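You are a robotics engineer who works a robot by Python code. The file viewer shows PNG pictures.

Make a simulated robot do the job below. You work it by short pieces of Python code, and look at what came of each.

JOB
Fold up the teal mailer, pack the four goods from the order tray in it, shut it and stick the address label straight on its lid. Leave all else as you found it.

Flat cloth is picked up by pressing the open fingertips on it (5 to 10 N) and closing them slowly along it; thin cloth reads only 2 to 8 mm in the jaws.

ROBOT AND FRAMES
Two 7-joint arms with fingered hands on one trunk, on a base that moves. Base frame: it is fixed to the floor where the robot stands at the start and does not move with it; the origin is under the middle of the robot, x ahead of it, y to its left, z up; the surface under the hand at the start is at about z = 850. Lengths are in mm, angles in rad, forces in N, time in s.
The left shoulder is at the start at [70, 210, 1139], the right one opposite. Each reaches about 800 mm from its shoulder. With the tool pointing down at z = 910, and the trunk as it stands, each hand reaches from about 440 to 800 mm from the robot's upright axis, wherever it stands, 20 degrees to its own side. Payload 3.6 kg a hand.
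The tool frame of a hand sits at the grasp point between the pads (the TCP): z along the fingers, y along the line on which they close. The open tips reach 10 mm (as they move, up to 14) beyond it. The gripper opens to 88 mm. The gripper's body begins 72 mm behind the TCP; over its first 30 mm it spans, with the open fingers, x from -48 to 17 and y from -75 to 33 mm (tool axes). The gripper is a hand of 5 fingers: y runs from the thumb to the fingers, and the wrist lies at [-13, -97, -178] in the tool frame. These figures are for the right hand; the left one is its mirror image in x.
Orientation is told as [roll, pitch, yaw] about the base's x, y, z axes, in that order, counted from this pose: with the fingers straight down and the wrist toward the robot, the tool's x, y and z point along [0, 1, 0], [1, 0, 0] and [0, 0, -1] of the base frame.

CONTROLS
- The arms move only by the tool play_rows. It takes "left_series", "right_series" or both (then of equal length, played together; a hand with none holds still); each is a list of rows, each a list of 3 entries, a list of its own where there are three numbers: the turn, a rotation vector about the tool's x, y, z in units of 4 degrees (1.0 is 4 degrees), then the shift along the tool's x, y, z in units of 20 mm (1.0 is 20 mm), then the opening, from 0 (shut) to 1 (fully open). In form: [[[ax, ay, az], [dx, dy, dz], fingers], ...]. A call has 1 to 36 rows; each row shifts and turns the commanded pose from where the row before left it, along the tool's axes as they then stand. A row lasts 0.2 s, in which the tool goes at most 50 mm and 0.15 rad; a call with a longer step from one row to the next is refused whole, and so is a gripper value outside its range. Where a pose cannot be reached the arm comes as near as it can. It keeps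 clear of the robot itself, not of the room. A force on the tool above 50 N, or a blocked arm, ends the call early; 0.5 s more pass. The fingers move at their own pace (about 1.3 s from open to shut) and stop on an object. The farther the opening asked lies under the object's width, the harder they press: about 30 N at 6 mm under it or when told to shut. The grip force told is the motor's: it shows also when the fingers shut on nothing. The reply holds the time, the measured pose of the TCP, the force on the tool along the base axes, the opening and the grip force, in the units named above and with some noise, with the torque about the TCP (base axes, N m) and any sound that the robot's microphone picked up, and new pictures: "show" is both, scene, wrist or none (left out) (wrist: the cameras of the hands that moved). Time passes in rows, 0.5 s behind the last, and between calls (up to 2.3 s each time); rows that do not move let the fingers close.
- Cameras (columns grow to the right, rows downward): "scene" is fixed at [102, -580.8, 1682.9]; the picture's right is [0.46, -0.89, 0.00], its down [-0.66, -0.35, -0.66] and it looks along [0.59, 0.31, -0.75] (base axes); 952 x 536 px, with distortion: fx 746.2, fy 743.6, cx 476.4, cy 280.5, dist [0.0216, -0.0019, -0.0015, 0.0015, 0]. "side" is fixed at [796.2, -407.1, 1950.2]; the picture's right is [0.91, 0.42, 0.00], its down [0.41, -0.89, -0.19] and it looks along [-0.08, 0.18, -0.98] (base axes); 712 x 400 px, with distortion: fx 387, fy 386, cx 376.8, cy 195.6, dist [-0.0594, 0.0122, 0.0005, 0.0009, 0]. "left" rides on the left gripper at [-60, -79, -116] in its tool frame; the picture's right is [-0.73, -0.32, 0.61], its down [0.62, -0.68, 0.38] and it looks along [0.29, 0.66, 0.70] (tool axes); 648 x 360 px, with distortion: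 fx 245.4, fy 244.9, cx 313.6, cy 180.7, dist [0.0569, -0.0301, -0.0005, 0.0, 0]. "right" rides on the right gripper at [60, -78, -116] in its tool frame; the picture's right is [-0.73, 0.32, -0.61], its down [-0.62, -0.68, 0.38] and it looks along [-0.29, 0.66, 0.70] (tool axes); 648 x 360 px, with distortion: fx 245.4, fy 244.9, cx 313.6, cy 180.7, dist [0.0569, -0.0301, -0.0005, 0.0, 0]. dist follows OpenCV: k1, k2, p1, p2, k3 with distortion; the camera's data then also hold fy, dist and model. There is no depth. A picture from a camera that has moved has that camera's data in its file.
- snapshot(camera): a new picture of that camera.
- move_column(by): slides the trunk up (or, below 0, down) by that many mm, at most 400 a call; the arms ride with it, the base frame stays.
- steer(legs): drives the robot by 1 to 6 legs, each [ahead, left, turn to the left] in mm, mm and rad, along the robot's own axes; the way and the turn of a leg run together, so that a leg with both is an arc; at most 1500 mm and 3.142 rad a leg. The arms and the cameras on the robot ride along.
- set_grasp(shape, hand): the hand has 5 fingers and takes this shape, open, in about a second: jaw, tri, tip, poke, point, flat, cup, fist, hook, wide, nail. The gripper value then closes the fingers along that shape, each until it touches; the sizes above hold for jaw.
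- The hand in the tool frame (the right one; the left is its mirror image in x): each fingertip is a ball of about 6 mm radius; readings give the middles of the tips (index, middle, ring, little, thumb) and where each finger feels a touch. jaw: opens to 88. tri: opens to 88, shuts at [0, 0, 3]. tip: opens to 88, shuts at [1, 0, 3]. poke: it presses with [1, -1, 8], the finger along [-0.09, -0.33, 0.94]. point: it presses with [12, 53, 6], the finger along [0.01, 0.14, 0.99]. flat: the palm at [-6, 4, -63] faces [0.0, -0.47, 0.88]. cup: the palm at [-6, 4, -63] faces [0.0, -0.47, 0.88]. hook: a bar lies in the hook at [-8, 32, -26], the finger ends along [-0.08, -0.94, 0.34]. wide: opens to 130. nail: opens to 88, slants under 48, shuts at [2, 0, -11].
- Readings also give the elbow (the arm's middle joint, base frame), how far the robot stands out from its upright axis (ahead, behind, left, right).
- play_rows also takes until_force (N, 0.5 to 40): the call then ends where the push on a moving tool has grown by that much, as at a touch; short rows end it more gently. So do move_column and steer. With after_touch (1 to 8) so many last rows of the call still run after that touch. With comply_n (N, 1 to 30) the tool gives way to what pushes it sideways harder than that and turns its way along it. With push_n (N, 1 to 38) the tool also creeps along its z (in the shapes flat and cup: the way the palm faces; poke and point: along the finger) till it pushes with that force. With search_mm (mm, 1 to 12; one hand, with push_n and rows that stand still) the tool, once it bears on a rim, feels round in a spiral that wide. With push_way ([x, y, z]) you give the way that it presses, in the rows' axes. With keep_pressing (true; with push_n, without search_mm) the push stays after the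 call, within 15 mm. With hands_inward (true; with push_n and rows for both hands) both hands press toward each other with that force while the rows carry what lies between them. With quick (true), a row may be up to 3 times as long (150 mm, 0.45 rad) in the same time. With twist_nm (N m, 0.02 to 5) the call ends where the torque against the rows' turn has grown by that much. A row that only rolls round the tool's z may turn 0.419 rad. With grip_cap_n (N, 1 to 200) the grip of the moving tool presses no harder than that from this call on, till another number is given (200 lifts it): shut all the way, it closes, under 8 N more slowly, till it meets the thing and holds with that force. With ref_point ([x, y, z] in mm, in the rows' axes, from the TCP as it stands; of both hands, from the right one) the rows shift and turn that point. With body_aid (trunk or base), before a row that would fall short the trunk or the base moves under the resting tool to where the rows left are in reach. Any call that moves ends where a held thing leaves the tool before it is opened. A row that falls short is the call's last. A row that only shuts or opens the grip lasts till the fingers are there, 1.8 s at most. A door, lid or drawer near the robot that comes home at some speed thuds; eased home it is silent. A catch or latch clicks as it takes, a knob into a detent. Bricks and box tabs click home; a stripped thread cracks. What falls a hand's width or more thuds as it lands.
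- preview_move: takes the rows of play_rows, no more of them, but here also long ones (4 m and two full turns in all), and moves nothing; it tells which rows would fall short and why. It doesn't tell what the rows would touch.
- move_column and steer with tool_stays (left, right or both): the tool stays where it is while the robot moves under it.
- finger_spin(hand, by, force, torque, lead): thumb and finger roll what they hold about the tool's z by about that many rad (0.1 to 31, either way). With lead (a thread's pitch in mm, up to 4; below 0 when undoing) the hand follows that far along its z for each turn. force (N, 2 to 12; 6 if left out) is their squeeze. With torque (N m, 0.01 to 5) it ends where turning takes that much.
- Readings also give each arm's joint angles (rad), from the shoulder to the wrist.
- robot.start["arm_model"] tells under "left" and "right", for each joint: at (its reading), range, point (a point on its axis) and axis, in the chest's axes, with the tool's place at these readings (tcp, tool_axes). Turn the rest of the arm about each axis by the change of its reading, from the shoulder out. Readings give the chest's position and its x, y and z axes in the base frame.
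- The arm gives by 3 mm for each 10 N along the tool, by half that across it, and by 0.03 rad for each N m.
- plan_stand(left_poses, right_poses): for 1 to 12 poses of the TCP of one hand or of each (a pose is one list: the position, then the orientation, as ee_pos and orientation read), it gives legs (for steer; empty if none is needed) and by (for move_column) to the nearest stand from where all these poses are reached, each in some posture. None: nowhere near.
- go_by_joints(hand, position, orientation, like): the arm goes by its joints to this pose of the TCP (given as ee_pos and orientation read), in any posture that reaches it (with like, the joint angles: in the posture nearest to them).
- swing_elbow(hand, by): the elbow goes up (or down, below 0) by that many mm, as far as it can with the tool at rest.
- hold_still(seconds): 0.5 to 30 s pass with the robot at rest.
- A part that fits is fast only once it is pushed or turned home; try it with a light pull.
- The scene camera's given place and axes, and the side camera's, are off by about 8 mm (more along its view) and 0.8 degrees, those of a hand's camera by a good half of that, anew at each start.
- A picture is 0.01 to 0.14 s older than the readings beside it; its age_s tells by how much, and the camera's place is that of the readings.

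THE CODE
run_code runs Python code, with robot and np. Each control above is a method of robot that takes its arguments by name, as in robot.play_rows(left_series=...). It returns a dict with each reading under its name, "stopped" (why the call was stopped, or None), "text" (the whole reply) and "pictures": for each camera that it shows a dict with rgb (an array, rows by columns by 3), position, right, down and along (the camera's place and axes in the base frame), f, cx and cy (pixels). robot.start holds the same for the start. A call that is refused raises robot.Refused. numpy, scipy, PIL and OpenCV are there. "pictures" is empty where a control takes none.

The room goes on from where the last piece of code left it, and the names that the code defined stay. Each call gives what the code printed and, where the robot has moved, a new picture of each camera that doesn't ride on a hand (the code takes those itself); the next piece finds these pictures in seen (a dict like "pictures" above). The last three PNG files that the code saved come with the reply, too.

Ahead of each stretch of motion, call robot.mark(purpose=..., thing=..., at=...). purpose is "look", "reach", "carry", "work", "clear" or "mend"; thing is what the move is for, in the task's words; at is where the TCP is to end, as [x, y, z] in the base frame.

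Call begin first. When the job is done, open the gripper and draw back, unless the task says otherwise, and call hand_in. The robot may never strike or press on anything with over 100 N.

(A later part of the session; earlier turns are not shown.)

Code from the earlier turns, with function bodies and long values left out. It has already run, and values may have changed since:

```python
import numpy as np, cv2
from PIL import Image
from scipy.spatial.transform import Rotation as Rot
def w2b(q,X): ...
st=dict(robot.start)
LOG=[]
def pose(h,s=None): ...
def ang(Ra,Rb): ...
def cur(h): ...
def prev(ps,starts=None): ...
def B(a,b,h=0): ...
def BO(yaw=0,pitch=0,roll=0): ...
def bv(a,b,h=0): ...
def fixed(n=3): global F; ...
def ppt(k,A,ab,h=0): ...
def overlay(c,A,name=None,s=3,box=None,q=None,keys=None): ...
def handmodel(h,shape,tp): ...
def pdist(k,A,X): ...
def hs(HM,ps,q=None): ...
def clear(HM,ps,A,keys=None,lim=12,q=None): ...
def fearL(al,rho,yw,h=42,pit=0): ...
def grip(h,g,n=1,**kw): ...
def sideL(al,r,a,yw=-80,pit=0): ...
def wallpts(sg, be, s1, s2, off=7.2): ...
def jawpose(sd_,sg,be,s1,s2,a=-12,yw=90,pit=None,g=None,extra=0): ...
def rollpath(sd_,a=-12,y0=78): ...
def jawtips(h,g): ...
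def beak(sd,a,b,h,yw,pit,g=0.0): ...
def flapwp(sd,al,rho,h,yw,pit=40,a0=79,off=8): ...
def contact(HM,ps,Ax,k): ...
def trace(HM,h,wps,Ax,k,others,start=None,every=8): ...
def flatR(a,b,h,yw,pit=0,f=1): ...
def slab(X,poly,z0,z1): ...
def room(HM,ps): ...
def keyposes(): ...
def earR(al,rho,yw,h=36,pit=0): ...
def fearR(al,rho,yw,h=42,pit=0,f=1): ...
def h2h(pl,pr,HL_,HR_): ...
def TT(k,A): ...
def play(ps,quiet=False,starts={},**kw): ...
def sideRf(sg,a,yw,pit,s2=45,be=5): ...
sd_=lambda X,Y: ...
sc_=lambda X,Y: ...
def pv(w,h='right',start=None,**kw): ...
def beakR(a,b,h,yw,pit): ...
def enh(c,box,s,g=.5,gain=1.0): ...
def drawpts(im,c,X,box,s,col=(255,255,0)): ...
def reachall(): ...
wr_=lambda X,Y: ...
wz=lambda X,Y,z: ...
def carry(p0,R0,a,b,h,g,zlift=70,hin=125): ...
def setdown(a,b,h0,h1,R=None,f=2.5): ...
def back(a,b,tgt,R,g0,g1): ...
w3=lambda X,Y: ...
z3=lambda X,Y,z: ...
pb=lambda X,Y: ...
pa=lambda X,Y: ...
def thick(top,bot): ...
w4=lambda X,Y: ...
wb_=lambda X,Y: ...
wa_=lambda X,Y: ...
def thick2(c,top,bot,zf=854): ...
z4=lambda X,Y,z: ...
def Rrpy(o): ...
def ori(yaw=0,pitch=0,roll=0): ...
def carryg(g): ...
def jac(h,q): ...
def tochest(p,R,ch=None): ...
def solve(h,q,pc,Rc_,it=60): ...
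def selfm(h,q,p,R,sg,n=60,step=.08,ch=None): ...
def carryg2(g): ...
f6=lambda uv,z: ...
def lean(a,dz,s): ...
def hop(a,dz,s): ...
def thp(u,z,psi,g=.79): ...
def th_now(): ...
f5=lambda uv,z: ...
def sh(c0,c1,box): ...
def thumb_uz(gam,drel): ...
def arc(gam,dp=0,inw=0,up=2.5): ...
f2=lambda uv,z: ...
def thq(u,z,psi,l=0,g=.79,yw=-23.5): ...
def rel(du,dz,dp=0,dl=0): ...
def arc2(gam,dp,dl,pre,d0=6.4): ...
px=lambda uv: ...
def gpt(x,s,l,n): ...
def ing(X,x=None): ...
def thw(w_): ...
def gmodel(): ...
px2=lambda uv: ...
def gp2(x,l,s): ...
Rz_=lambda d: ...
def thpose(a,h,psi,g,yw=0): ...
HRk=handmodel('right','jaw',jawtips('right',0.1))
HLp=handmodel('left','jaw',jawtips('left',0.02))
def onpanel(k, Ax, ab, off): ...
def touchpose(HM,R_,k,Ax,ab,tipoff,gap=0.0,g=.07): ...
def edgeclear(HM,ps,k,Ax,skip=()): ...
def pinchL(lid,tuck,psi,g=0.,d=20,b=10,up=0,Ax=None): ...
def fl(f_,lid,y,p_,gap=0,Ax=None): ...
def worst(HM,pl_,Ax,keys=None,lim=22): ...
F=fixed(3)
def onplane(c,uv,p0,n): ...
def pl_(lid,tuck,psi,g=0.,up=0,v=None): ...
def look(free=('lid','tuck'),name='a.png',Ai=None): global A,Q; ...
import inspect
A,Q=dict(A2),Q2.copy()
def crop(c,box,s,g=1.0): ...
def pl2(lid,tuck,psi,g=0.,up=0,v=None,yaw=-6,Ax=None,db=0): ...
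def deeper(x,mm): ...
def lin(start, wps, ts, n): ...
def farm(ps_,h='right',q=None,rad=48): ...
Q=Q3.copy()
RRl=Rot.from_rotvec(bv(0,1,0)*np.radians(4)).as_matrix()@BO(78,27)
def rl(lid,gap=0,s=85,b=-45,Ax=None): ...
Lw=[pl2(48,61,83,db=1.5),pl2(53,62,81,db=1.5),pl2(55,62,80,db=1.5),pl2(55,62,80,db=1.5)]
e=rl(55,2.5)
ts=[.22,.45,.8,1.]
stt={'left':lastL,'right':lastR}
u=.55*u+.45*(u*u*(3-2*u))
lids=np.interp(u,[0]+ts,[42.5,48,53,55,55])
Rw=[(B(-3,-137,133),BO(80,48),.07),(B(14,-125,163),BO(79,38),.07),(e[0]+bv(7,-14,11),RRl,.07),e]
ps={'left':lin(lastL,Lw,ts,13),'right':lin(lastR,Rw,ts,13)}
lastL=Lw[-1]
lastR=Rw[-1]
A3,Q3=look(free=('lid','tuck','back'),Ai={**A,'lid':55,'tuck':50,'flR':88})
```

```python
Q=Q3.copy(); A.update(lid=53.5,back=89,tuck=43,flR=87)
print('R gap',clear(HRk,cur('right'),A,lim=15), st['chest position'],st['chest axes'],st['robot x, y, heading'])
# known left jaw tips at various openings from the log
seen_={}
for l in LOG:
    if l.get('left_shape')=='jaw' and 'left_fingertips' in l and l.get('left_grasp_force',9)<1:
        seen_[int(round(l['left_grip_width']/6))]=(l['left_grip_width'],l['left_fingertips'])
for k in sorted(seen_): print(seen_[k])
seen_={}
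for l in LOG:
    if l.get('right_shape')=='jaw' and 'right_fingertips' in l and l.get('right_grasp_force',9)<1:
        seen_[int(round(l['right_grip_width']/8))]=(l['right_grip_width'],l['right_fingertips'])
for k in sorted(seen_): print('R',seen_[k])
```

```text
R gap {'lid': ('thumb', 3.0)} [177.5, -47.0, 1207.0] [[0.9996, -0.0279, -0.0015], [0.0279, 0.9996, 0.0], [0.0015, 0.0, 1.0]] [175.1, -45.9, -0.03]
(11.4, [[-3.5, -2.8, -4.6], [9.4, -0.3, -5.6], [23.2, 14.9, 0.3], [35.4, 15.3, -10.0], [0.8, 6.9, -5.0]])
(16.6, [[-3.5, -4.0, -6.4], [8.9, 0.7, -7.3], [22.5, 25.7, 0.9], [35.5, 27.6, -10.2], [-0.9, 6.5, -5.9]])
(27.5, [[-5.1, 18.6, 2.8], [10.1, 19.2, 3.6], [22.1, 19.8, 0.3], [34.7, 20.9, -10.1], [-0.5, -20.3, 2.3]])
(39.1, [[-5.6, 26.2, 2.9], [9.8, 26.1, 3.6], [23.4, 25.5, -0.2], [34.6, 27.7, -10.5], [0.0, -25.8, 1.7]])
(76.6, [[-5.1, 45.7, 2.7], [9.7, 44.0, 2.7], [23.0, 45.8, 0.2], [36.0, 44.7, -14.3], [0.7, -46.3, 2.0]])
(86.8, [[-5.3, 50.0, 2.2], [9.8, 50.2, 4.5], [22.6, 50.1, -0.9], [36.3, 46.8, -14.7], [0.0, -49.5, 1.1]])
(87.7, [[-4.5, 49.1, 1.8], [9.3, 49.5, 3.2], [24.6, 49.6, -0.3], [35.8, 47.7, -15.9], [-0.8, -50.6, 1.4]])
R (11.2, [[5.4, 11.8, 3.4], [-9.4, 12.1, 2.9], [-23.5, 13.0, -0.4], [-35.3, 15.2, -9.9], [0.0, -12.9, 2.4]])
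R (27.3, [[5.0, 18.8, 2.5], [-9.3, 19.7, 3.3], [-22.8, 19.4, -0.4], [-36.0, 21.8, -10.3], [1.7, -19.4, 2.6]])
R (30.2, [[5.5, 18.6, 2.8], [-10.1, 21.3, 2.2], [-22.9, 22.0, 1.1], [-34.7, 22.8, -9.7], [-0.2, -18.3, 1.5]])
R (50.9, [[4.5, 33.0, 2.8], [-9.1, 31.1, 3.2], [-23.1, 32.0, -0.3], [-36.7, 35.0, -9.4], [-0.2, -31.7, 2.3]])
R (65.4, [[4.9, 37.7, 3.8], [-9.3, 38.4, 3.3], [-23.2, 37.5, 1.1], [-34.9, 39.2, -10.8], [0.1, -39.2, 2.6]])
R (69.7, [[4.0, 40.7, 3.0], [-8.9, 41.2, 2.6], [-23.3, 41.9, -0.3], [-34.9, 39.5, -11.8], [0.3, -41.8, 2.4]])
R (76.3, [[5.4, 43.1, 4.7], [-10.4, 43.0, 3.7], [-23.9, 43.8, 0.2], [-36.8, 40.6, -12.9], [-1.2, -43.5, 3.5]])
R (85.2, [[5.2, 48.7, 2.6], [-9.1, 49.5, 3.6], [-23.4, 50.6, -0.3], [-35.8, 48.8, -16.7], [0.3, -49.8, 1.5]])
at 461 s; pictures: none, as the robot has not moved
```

```python
HL5=handmodel('left','jaw',jawtips('left',.5))
def lt(lid,t,d,p=50,gap=0,b=-2,yaw=0,Ax=None,g=.5): return touchpose(HL5,BO(yaw,p),'tuck',{**(Ax or A),'lid':lid,'tuck':t},(301.5+d,b),[0,28,2.5],gap=gap,g=g)[0]
Ax={**A,'lid':52,'tuck':45}
s0=(cur('left')[0]+[0.7,0.3,-0.7],lastL[1],0.)
ut=bv(np.cos(np.radians(186)),0,np.sin(np.radians(186)))
Lw=[(s0[0]+ut*1.5,s0[1],.25),(s0[0]+ut*24+[0,-2,-2],BO(-4,72),.5),lt(52,45,50,60,9,yaw=-2),lt(52,45,57,50,4)]
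ps={'left':lin(s0,Lw,[.22,.5,.76,1.],11)}
ps['left']=[(p_,R_,min(.5,.2+.1*i)) for i,(p_,R_,g_) in enumerate(ps['left'])]
for i,x in enumerate(ps['left']):
    gg=min(.5,.13*i); HMx=handmodel('left','jaw',jawtips('left',gg))
    print(i,w2b(Q,x[0]).round(0),clear(HMx,x,Ax,lim=20),room(HMx,x)['table'],h2h(x,lastR,HMx,HRk))
r=prev(ps,{'left':s0})
for t,d in[(45,57),(65,55),(85,53),(100,51),(109,49)]:
    x=lt(52,t,d); Ay={**A,'lid':52,'tuck':t}
    print(t,w2b(Q,x[0]).round(0),touchpose(HL5,BO(0,50),'tuck',Ay,(301.5+d,-2),[0,28,2.5])[1:3],clear(HL5,x,Ay,lim=20),room(HL5,x)['table'],'tip',ppt('tuck',Ay,(372,0),-2.4)[0].round(0))
for lid,t,d in[(58,109,46),(63,108,43),(68,106,40),(72,103,36)]:
    x=lt(lid,t,d,54); Ay={**A,'lid':lid,'tuck':t}
    print(lid,t,w2b(Q,x[0]).round(0),touchpose(HL5,BO(0,54),'tuck',Ay,(301.5+d,-2),[0,28,2.5])[1:3],clear(HL5,x,Ay,lim=20),room(HL5,x)['table'],'tip',ppt('tuck',Ay,(372,0),-2.4)[0].round(0))
```

```text
0 [-62.   9. 163.] {'lid': ('middle', 11.8), 'tuck': ('middle', -6.1)} ('wrist', 75) 69
1 [-63.   9. 163.] {'lid': ('middle', 11.9), 'tuck': ('middle', -0.6)} ('wrist', 75) 68
2 [-64.   9. 163.] {'lid': ('middle', 13.9), 'tuck': ('middle', 4.9)} ('wrist', 75) 68
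3 [-70.   8. 161.] {'lid': ('middle', 19.6), 'tuck': ('index', 9.0)} ('wrist', 82) 72
4 [-81.   7. 159.] {'tuck': ('index', 11.8)} ('cam', 94) 80
5 [-91.   5. 158.] {'tuck': ('index', 10.8)} ('flange', 99) 87
6 [-100.    1.  158.] {'tuck': ('index', 10.1)} ('flange', 99) 93
7 [-106.   -1.  157.] {'tuck': ('index', 8.9)} ('palm', 99) 97
8 [-111.   -2.  157.] {'tuck': ('index', 7.3)} ('palm', 99) 100
9 [-114.   -2.  156.] {'tuck': ('middle', 5.6)} ('palm', 99) 102
10 [-116.   -2.  155.] {'tuck': ('middle', 4.0)} ('palm', 99) 103
preview: every row is in reach
left fingertips at the last pose, as now bent (base frame): [[631.0, 56.0, 1009.0], [631.0, 70.0, 1010.0], [628.0, 85.0, 1012.0], [619.0, 96.0, 1017.0], [622.0, 61.0, 1004.0]]
45 [-116.   -2.  151.] ('middle', array([358.,   7.])) {'tuck': ('middle', -0.0)} ('palm', 99) tip [-109.    0.  163.]
65 [-111.   -2.  132.] ('middle', array([356.,   7.])) {'tuck': ('middle', -0.0)} ('palm', 99) tip [-102.    0.  139.]
85 [-101.   -2.  117.] ('middle', array([354.,   7.])) {'tuck': ('middle', -0.0)} ('thumb', 89) tip [-88.   0. 119.]
100 [-90.  -2. 108.] ('middle', array([353.,   7.])) {'tuck': ('middle', -0.0)} ('thumb', 81) tip [-74.   0. 108.]
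109 [-82.  -2. 106.] ('middle', array([351.,   7.])) {'front': ('thumb', 17.5), 'tuck': ('middle', -0.0)} ('thumb', 79) tip [-64.   0. 103.]
58 109 [-85.  -2.  93.] ('middle', array([348.,   7.])) {'front': ('thumb', 15.8), 'tuck': ('middle', -0.0)} ('thumb', 64) tip [-66.   0.  88.]
63 108 [-88.  -2.  83.] ('middle', array([345.,   7.])) {'front': ('thumb', 18.6), 'lid': ('middle', 18.9), 'tuck': ('middle', -0.0)} ('thumb', 55) tip [-67.   0.  76.]
68 106 [-91.  -2.  74.] ('middle', array([342.,   7.])) {'front': ('index', 13.1), 'lid': ('middle', 15.5), 'tuck': ('middle', -0.0)} ('thumb', 46) tip [-69.   0.  64.]
72 103 [-93.  -2.  68.] ('middle', array([338.,   7.])) {'front': ('index', 6.9), 'lid': ('middle', 12.4), 'tuck': ('middle', -0.0)} ('thumb', 40) tip [-72.   0.  54.]
at 461 s; pictures: scene, side
```

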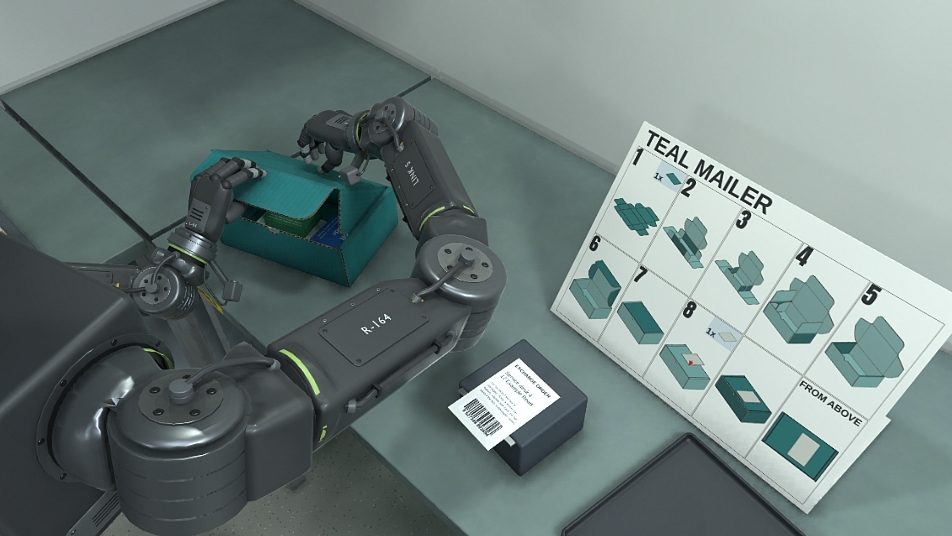

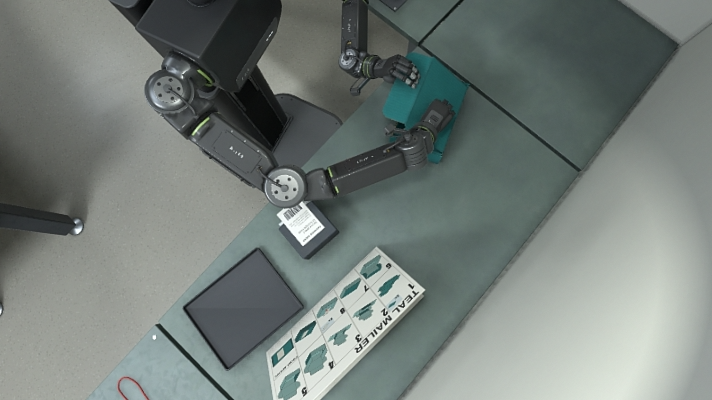

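```python
robot.mark(purpose='reach',thing="mailer's tuck",at=Lw[-1][0].round().tolist())
r=play(ps,starts={'left':s0})
lastL=Lw[-1]
print(st['left_fingertips'],w2b(Q,lastL[0]).round(1))
A3,Q3=look(free=('lid','tuck','back'),Ai={**A,'lid':52,'tuck':43})
```

```text
t 466.2 stopped: None
  L [625.9, 61.8, 1005.4] box [-112.3   -0.2  153. ] rpy [ -0.1 -49.6   3.2] F [-0.2, -0.1, -1.1] w 43.3 g 0.0
  R [757.7, 37.5, 995.1] box [ 18.1 -31.2 142.7] rpy [  4.2 -26.   79. ] F [1.9, -0.5, 1.3] w 11.8 g 0.1
   | right_touch: [-, -, -, -, [2.4, -14.6, 10.1]]
   | left joints allow a turn about the tool's z of: [0.349, -0.873]
   | stops so far: 1, the hardest at 52 N
[[-3.8, 27.5, 3.3], [9.5, 27.7, 3.3], [22.9, 28.1, 0.1], [35.1, 30.0, -10.4], [1.0, -29.3, 3.3]] [-116.1   -2.   154.8]
[267, 345] pts, mad 0.35 [738.   67.7] 2.93 {'lid': 53.1, 'tuck': 42.5, 'back': 89.0}
at 466 s; pictures: scene, side, a.png, w.png
```

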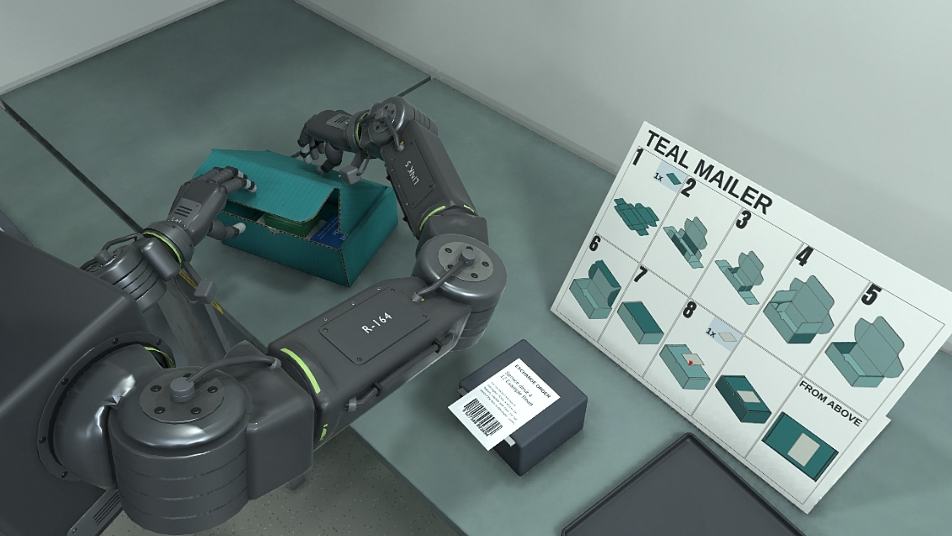

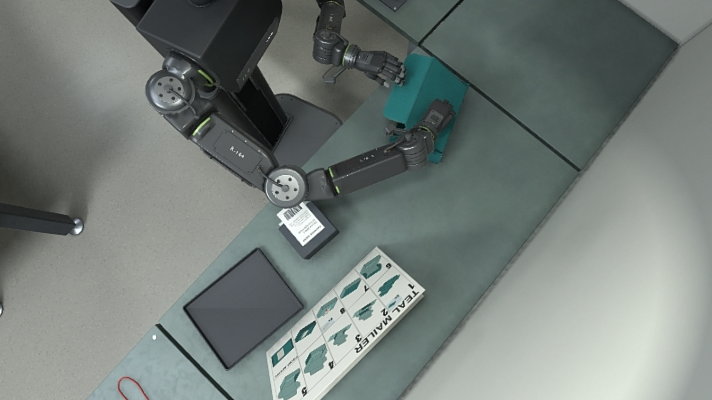

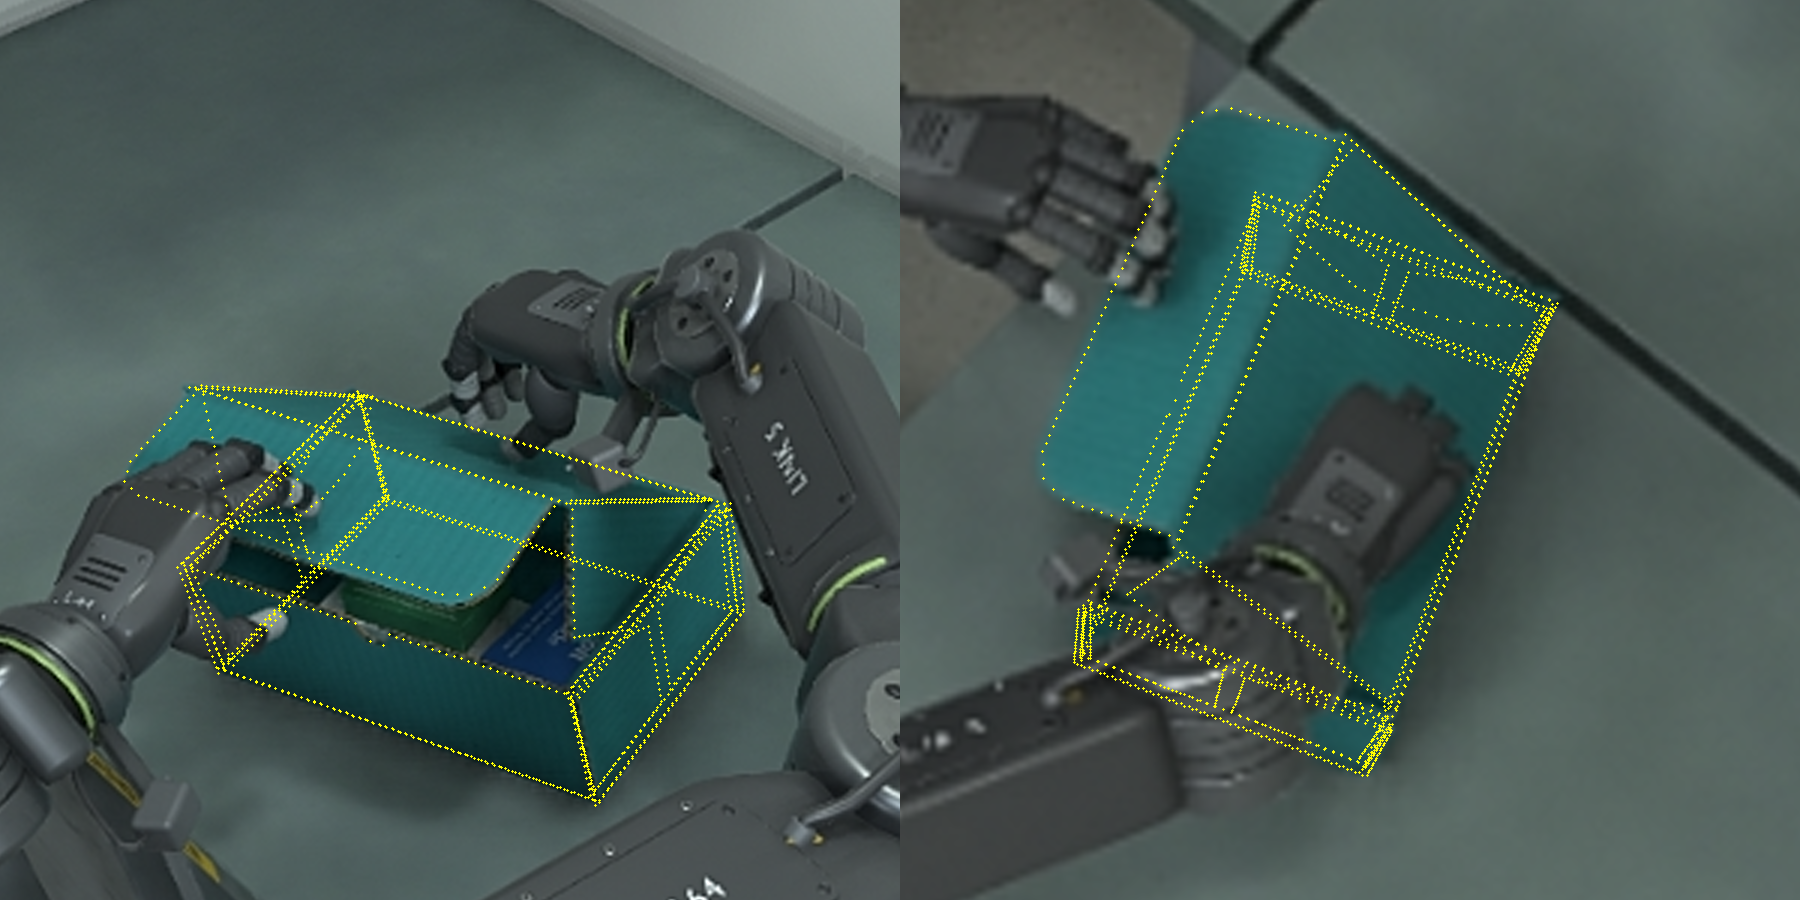

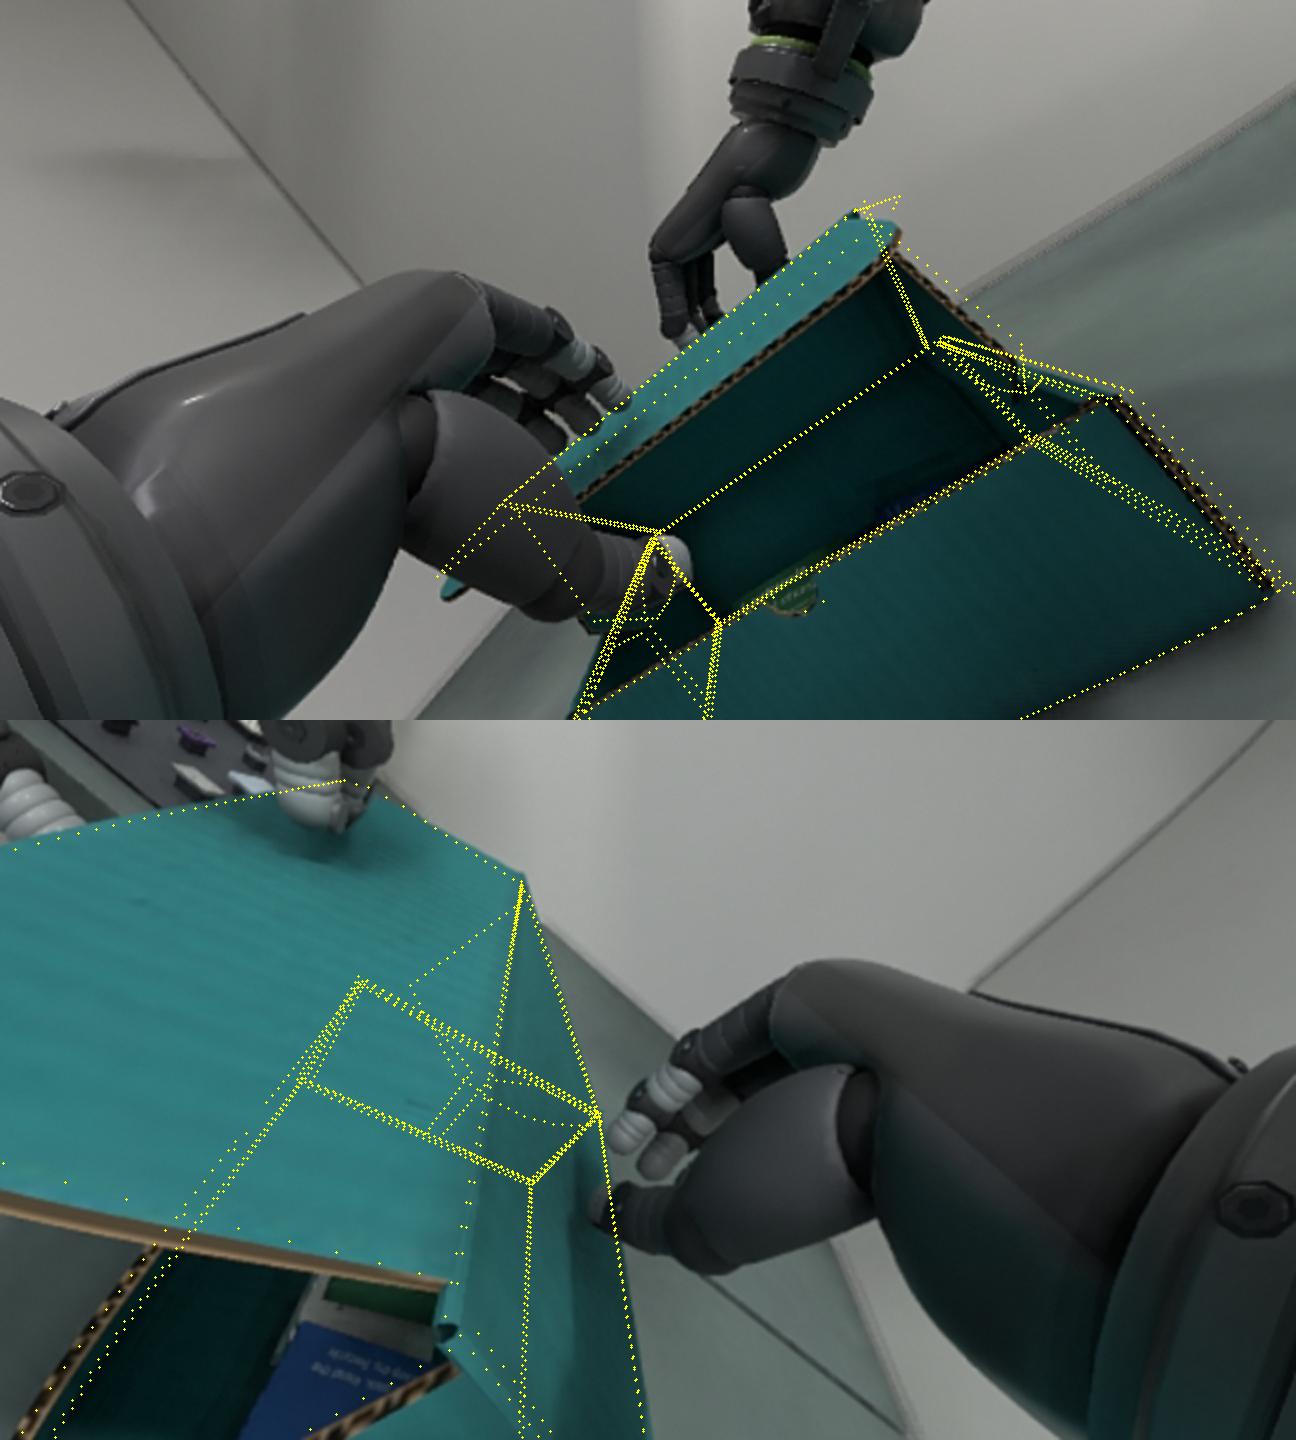

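```python
Q=Q3.copy(); A.update(lid=53.2,back=89,tuck=47.5)
s0=(cur('left')[0],lastL[1],.5)
Lw=[lt(53.3,52,56,50,.5),lt(53.3,67,54.5,50,.8),lt(53.3,85,52,50,1.3),lt(53.3,99,50,51,1.8),lt(53.3,109,48,52,2)]
ps={'left':lin(s0,Lw,[.12,.36,.63,.85,1.],13)}
print([w2b(Q,x[0]).round(0).tolist() for x in [s0]+Lw])
r=prev(ps,{'left':s0})
robot.mark(purpose='work',thing="mailer's tuck",at=Lw[-1][0].round().tolist())
r=play(ps,starts={'left':s0},until_force=14)
lastL=Lw[-1]
print(st['left_fingertips'],w2b(Q,lastL[0]).round(1))
A3,Q3=look(free=('lid','tuck','back'),Ai={**A,'lid':54,'tuck':105})
```

```text
[[-112.0, -0.0, 153.0], [-117.0, -2.0, 141.0], [-112.0, -2.0, 127.0], [-102.0, -2.0, 115.0], [-92.0, -2.0, 107.0], [-84.0, -2.0, 104.0]]
preview: every row is in reach
left fingertips at the last pose, as now bent (base frame): [[672.0, 58.0, 976.0], [671.0, 72.0, 976.0], [669.0, 86.0, 979.0], [661.0, 97.0, 986.0], [636.0, 62.0, 932.0]]
t 469.6 stopped: None
  L [651.9, 62.0, 957.5] box [-86.3  -1.3 105.1] rpy [  0.1 -51.7   3.1] F [-2.6, -0.6, 2.3] w 44.1 g 0.1
  R [757.2, 37.3, 996.6] box [ 17.6 -31.4 144.2] rpy [  4.2 -26.   79. ] F [0.1, -0.2, 0.3] w 11.1 g 0.1
   | left_touch: [[-7.9, 29.2, 10.0], [5.5, 28.0, 10.1], -, -, -]
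   | left joints allow a turn about the tool's z of: [4.538, -1.047]
   | stops so far: 1, the hardest at 52 N
[[-4.8, 27.4, 2.9], [9.5, 27.7, 3.3], [22.9, 28.1, 0.1], [35.1, 30.0, -10.4], [1.0, -29.3, 3.3]] [-84.2  -2.  103.6]
[239, 340] pts, mad 0.35 [748.4  68.9] 2.83 {'lid': 55.7, 'tuck': 90.5, 'back': 89.7}
at 470 s; pictures: scene, side, a.png, w.png
```

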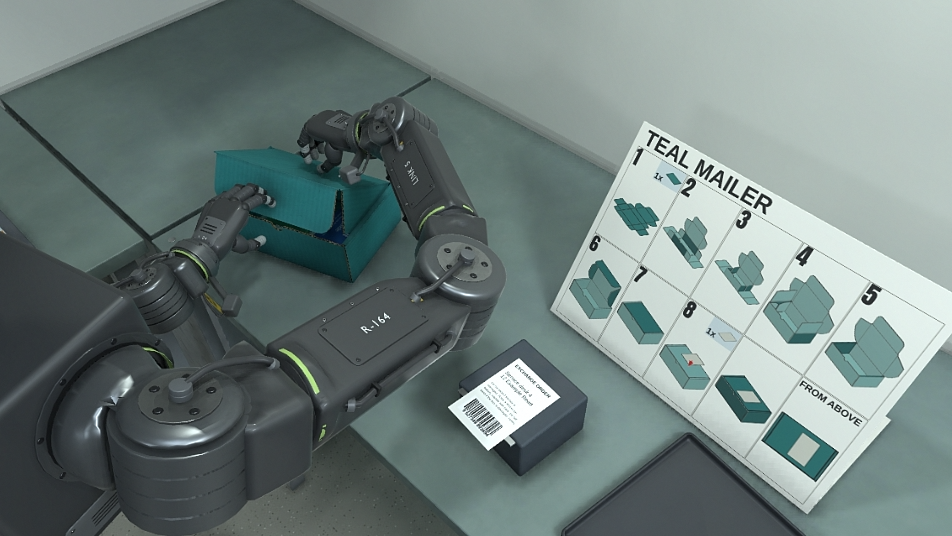

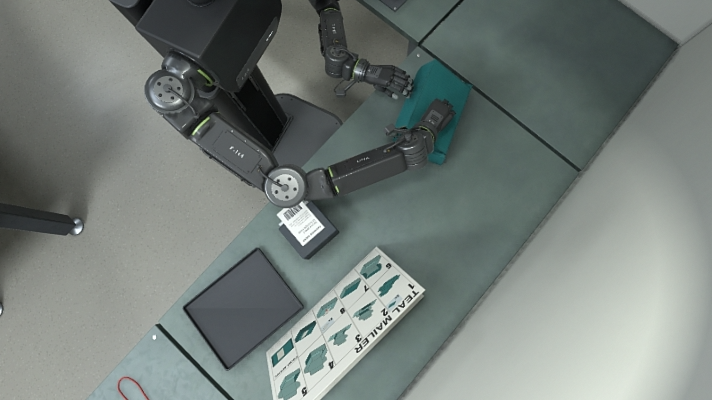

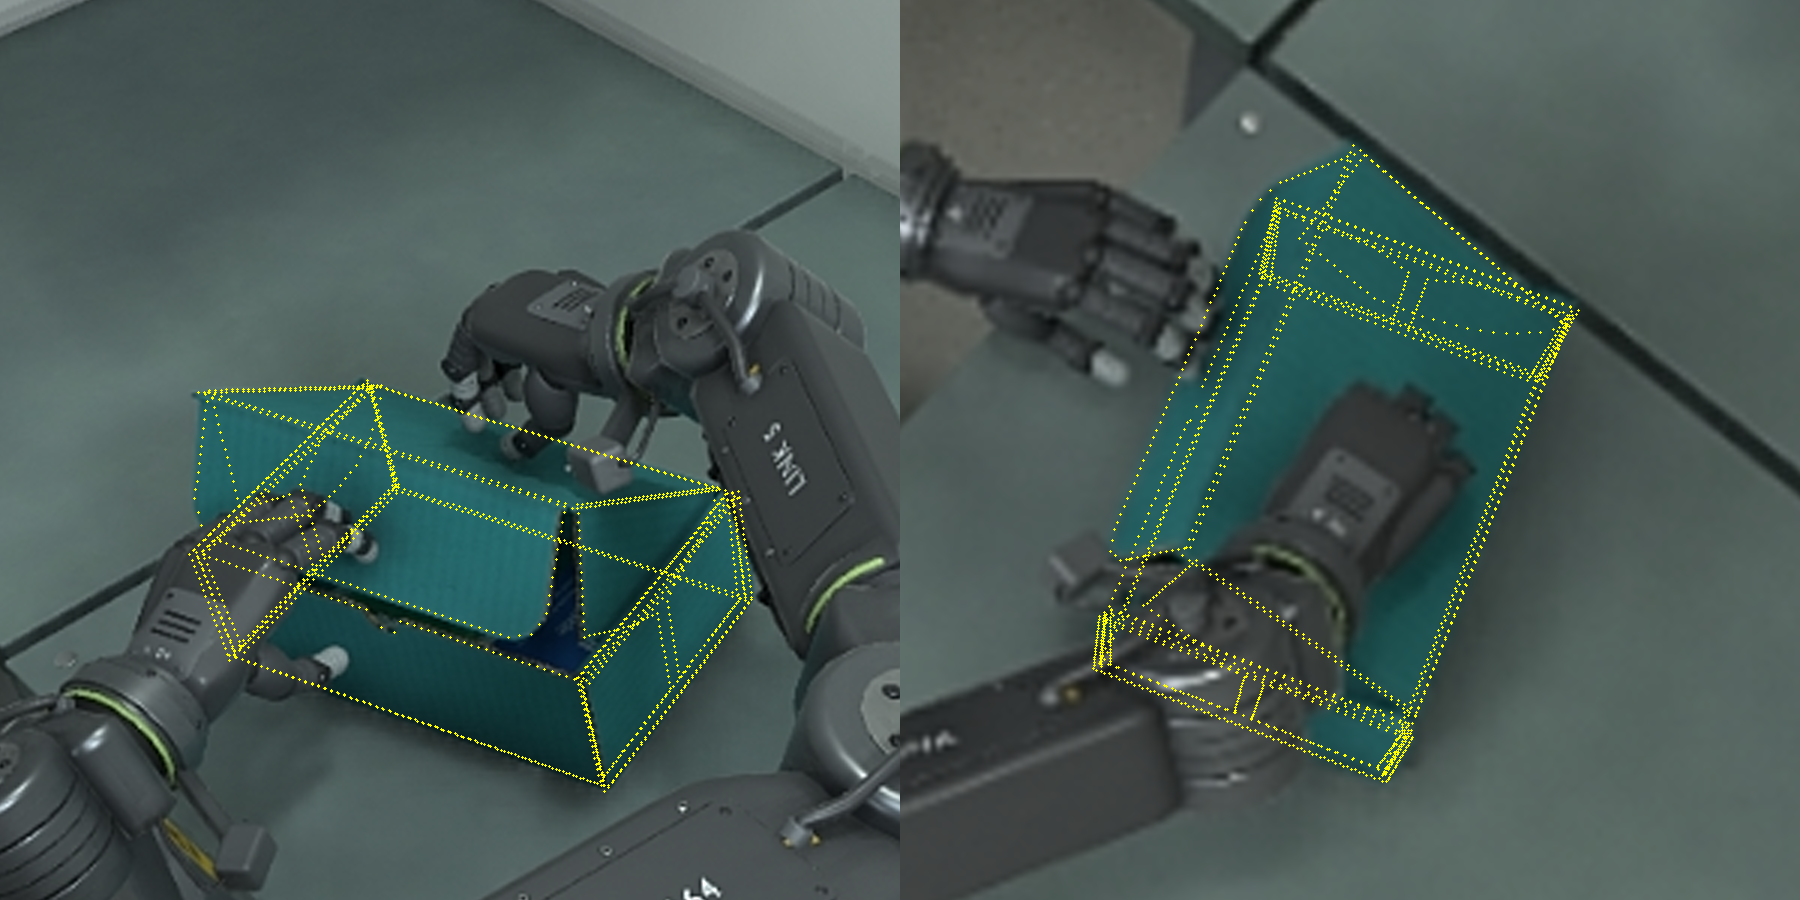

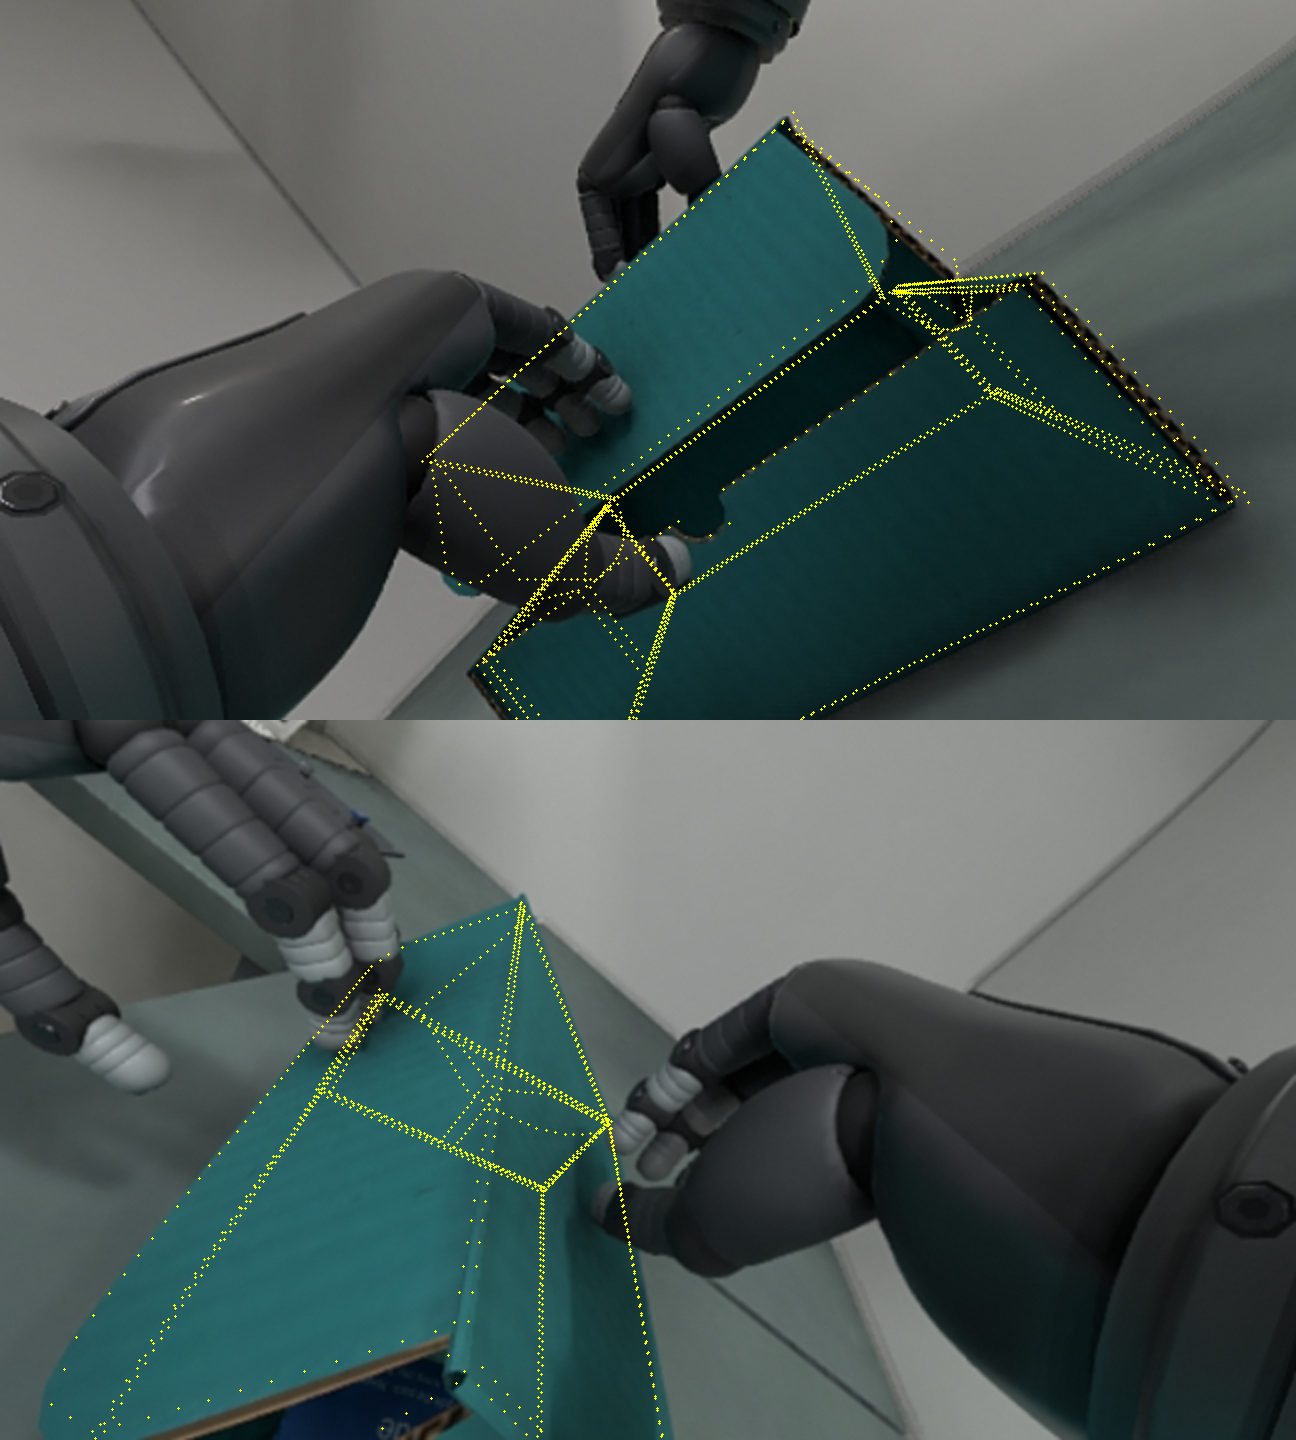

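```python
Q=Q3.copy(); A.update(lid=55.7,back=89.7,tuck=91.5)
pL,RL_=pose('left')
for tch in ([-7.9,29.2,10.0],[5.5,28,10.1]):
    Xb=w2b(Q,pL+RL_@np.array(tch)); Rt,tt=TT('tuck',A); print('touch',Xb.round(1),'in tuck frame',(Rt.T@(Xb-tt)-[301.5,0,0]).round(1))
print('L',clear(HL5,cur('left'),A,lim=25),'R',clear(HRk,cur('right'),A,lim=15))
pR,RR_=pose('right'); Xb=w2b(Q,pR+RR_@np.array([2.4,-14.6,10.1])); Rt,tt=TT('lid',A); print('R thumb in lid frame',(Rt.T@(Xb-tt)-[152.7,0,0]).round(1))
print('tip',ppt('tuck',A,(372,0),-2.4)[0].round(1),'crease',ppt('tuck',A,(301.5,0),0)[0].round(1))
fixed(6)
Image.fromarray(crop(F['scene'],(290,160,400,270),9,.7)).save('a.png')
Image.fromarray(overlay(F['scene'],A,None,s=9,box=(290,160,400,270),q=Q,keys=['tuck','front','flR'])).save('b.png')
```

```text
touch [-70.7  -9.9 121.8] in tuck frame [45.4 -9.9 -1. ]
touch [-71.4   3.5 120.8] in tuck frame [46.7  3.5 -1. ]
L {'tuck': ('middle', -0.3)} R {'lid': ('thumb', 2.9)}
R thumb in lid frame [ 91.5 -39.7  -3. ]
tip [-85.6   0.  101.6] crease [-45.1   0.  159.3]
at 470 s; pictures: a.png, b.png
```

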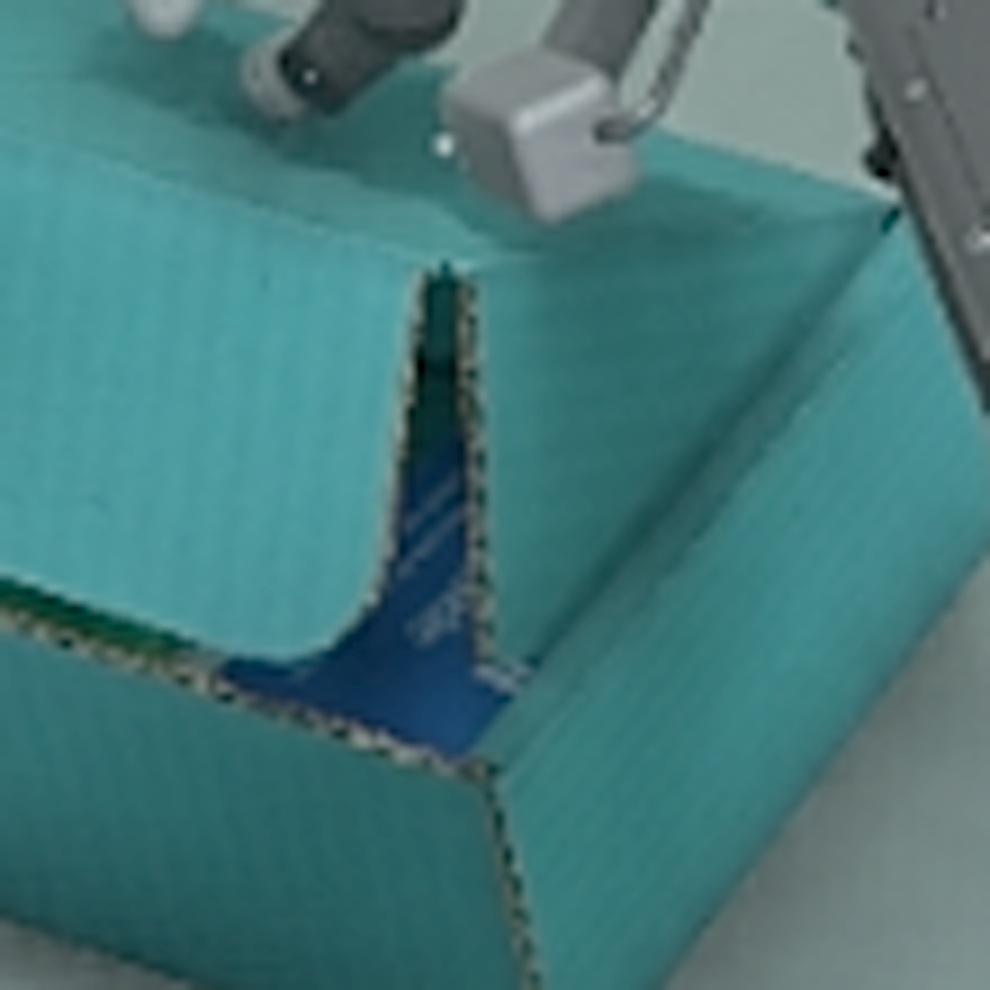

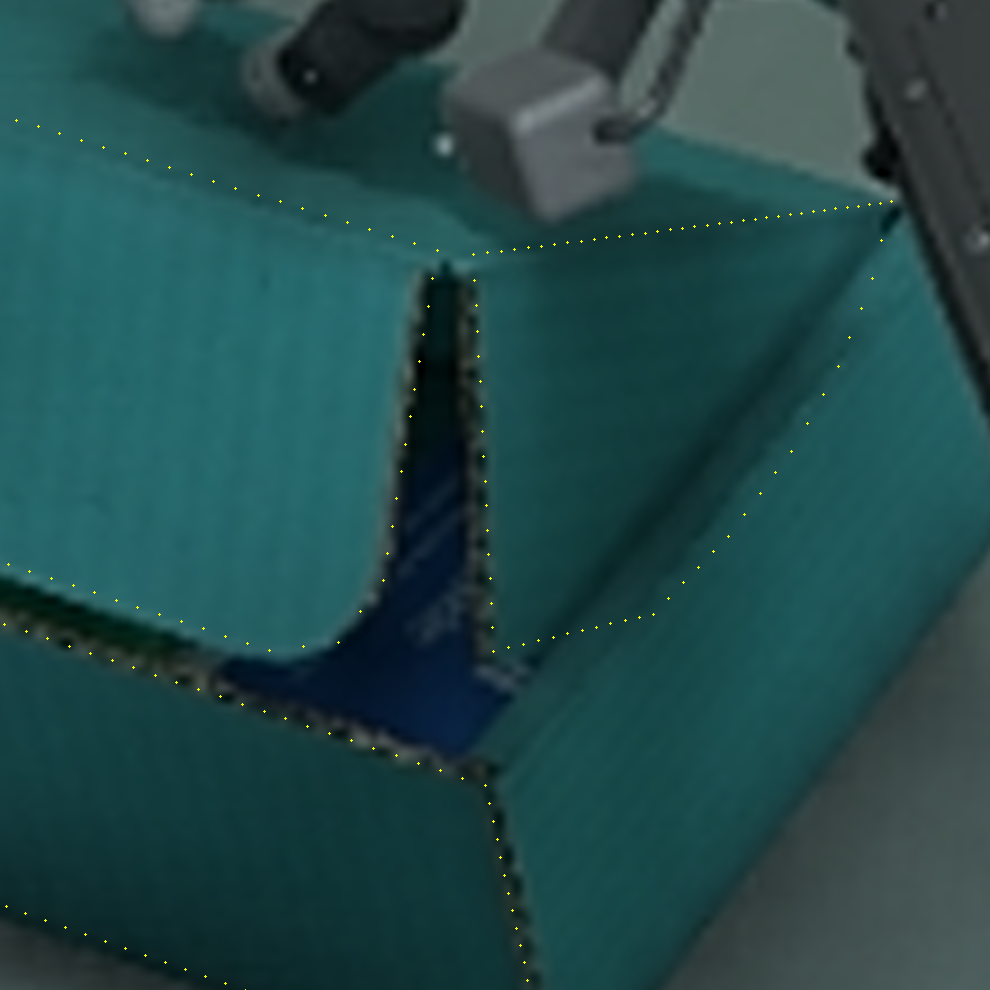

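```python
Lw=[lt(56.6,94.5,45.5,52,-.8,b=-3),lt(57.6,101,44.5,52,-.8,b=-3),lt(58.5,108.5,43.5,53,-.8,b=-3)]
Rw=[rl(57,2,91.5,-40),rl(58,2,92.5,-40),rl(58.8,2,93.5,-40)]
sR=(cur('right')[0]-[0,0,.7],lastR[1],.07)
print([w2b(Q,x[0]).round(1).tolist() for x in [lastL]+Lw]); print([w2b(Q,x[0]).round(1).tolist() for x in [lastR,sR]+Rw])
print('tip',ppt('tuck',{**A,'lid':58.5,'tuck':108.5},(372,0),-2.4)[0].round(1))
ts=[.3,.65,1.]
ps={'left':lin(lastL,Lw,ts,7),'right':lin(sR,Rw,ts,7)}
robot.mark(purpose='work',thing="mailer's tuck",at=Lw[-1][0].round().tolist())
r=play(ps,starts={'left':lastL,'right':sR},until_force=14)
lastL=Lw[-1]; lastR=Rw[-1]
A3,Q3=look(free=('lid','tuck','back'),Ai={**A,'lid':59,'tuck':106})
Image.fromarray(np.hstack([crop(F['scene'],(295,160,405,270),8,.7),overlay(F['scene'],A3,None,s=8,box=(295,160,405,270),q=Q3,keys=['tuck','front','flR'])])).save('b.png')
pL,RL_=pose('left')
for tch in st['left_touch']:
    if isinstance(tch,(list,tuple)): print('touch',w2b(Q3,pL+RL_@np.array(tch)).round(1))
print('tip',ppt('tuck',A3,(372,0),-2.4)[0].round(1))
```

```text
[[-94.5, -2.8, 103.6], [-94.8, -3.0, 101.2], [-90.9, -3.0, 96.6], [-85.6, -3.0, 92.3]]
[[8.4, -34.9, 143.3], [7.3, -32.0, 143.5], [7.6, -31.3, 140.4], [5.7, -31.3, 139.7], [4.1, -31.3, 139.2]]
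tip [-67.4   0.   85.6]
t 471.8 stopped: None
  L [660.5, 62.1, 944.1] box [-88.1  -2.4  91.7] rpy [ -0.3 -52.6   3.3] F [-3.9, -0.6, 0.5] w 44.9 g 0.0
  R [754.6, 36.8, 990.8] box [  4.6 -32.3 138.4] rpy [  4.1 -26.1  79.1] F [1.8, 0.8, 1.2] w 10.8 g 0.0
   | left_touch: [[-8.1, 29.6, 9.4], -, -, -, -]
   | right_touch: [-, -, -, -, [1.8, -13.4, 9.9]]
   | left joints allow a turn about the tool's z of: [4.538, -1.047]
   | right joints allow a turn about the tool's z of: [0.349, -0.698]
   | stops so far: 1, the hardest at 52 N
[222, 474] pts, mad 0.43 [748.7  68.7] 2.96 {'lid': 58.9, 'tuck': 103.7, 'back': 89.9}
touch [-62.9 -10.1 109.5]
tip [-73.6   0.   85.7]
at 472 s; pictures: scene, side, a.png, w.png, b.png
```

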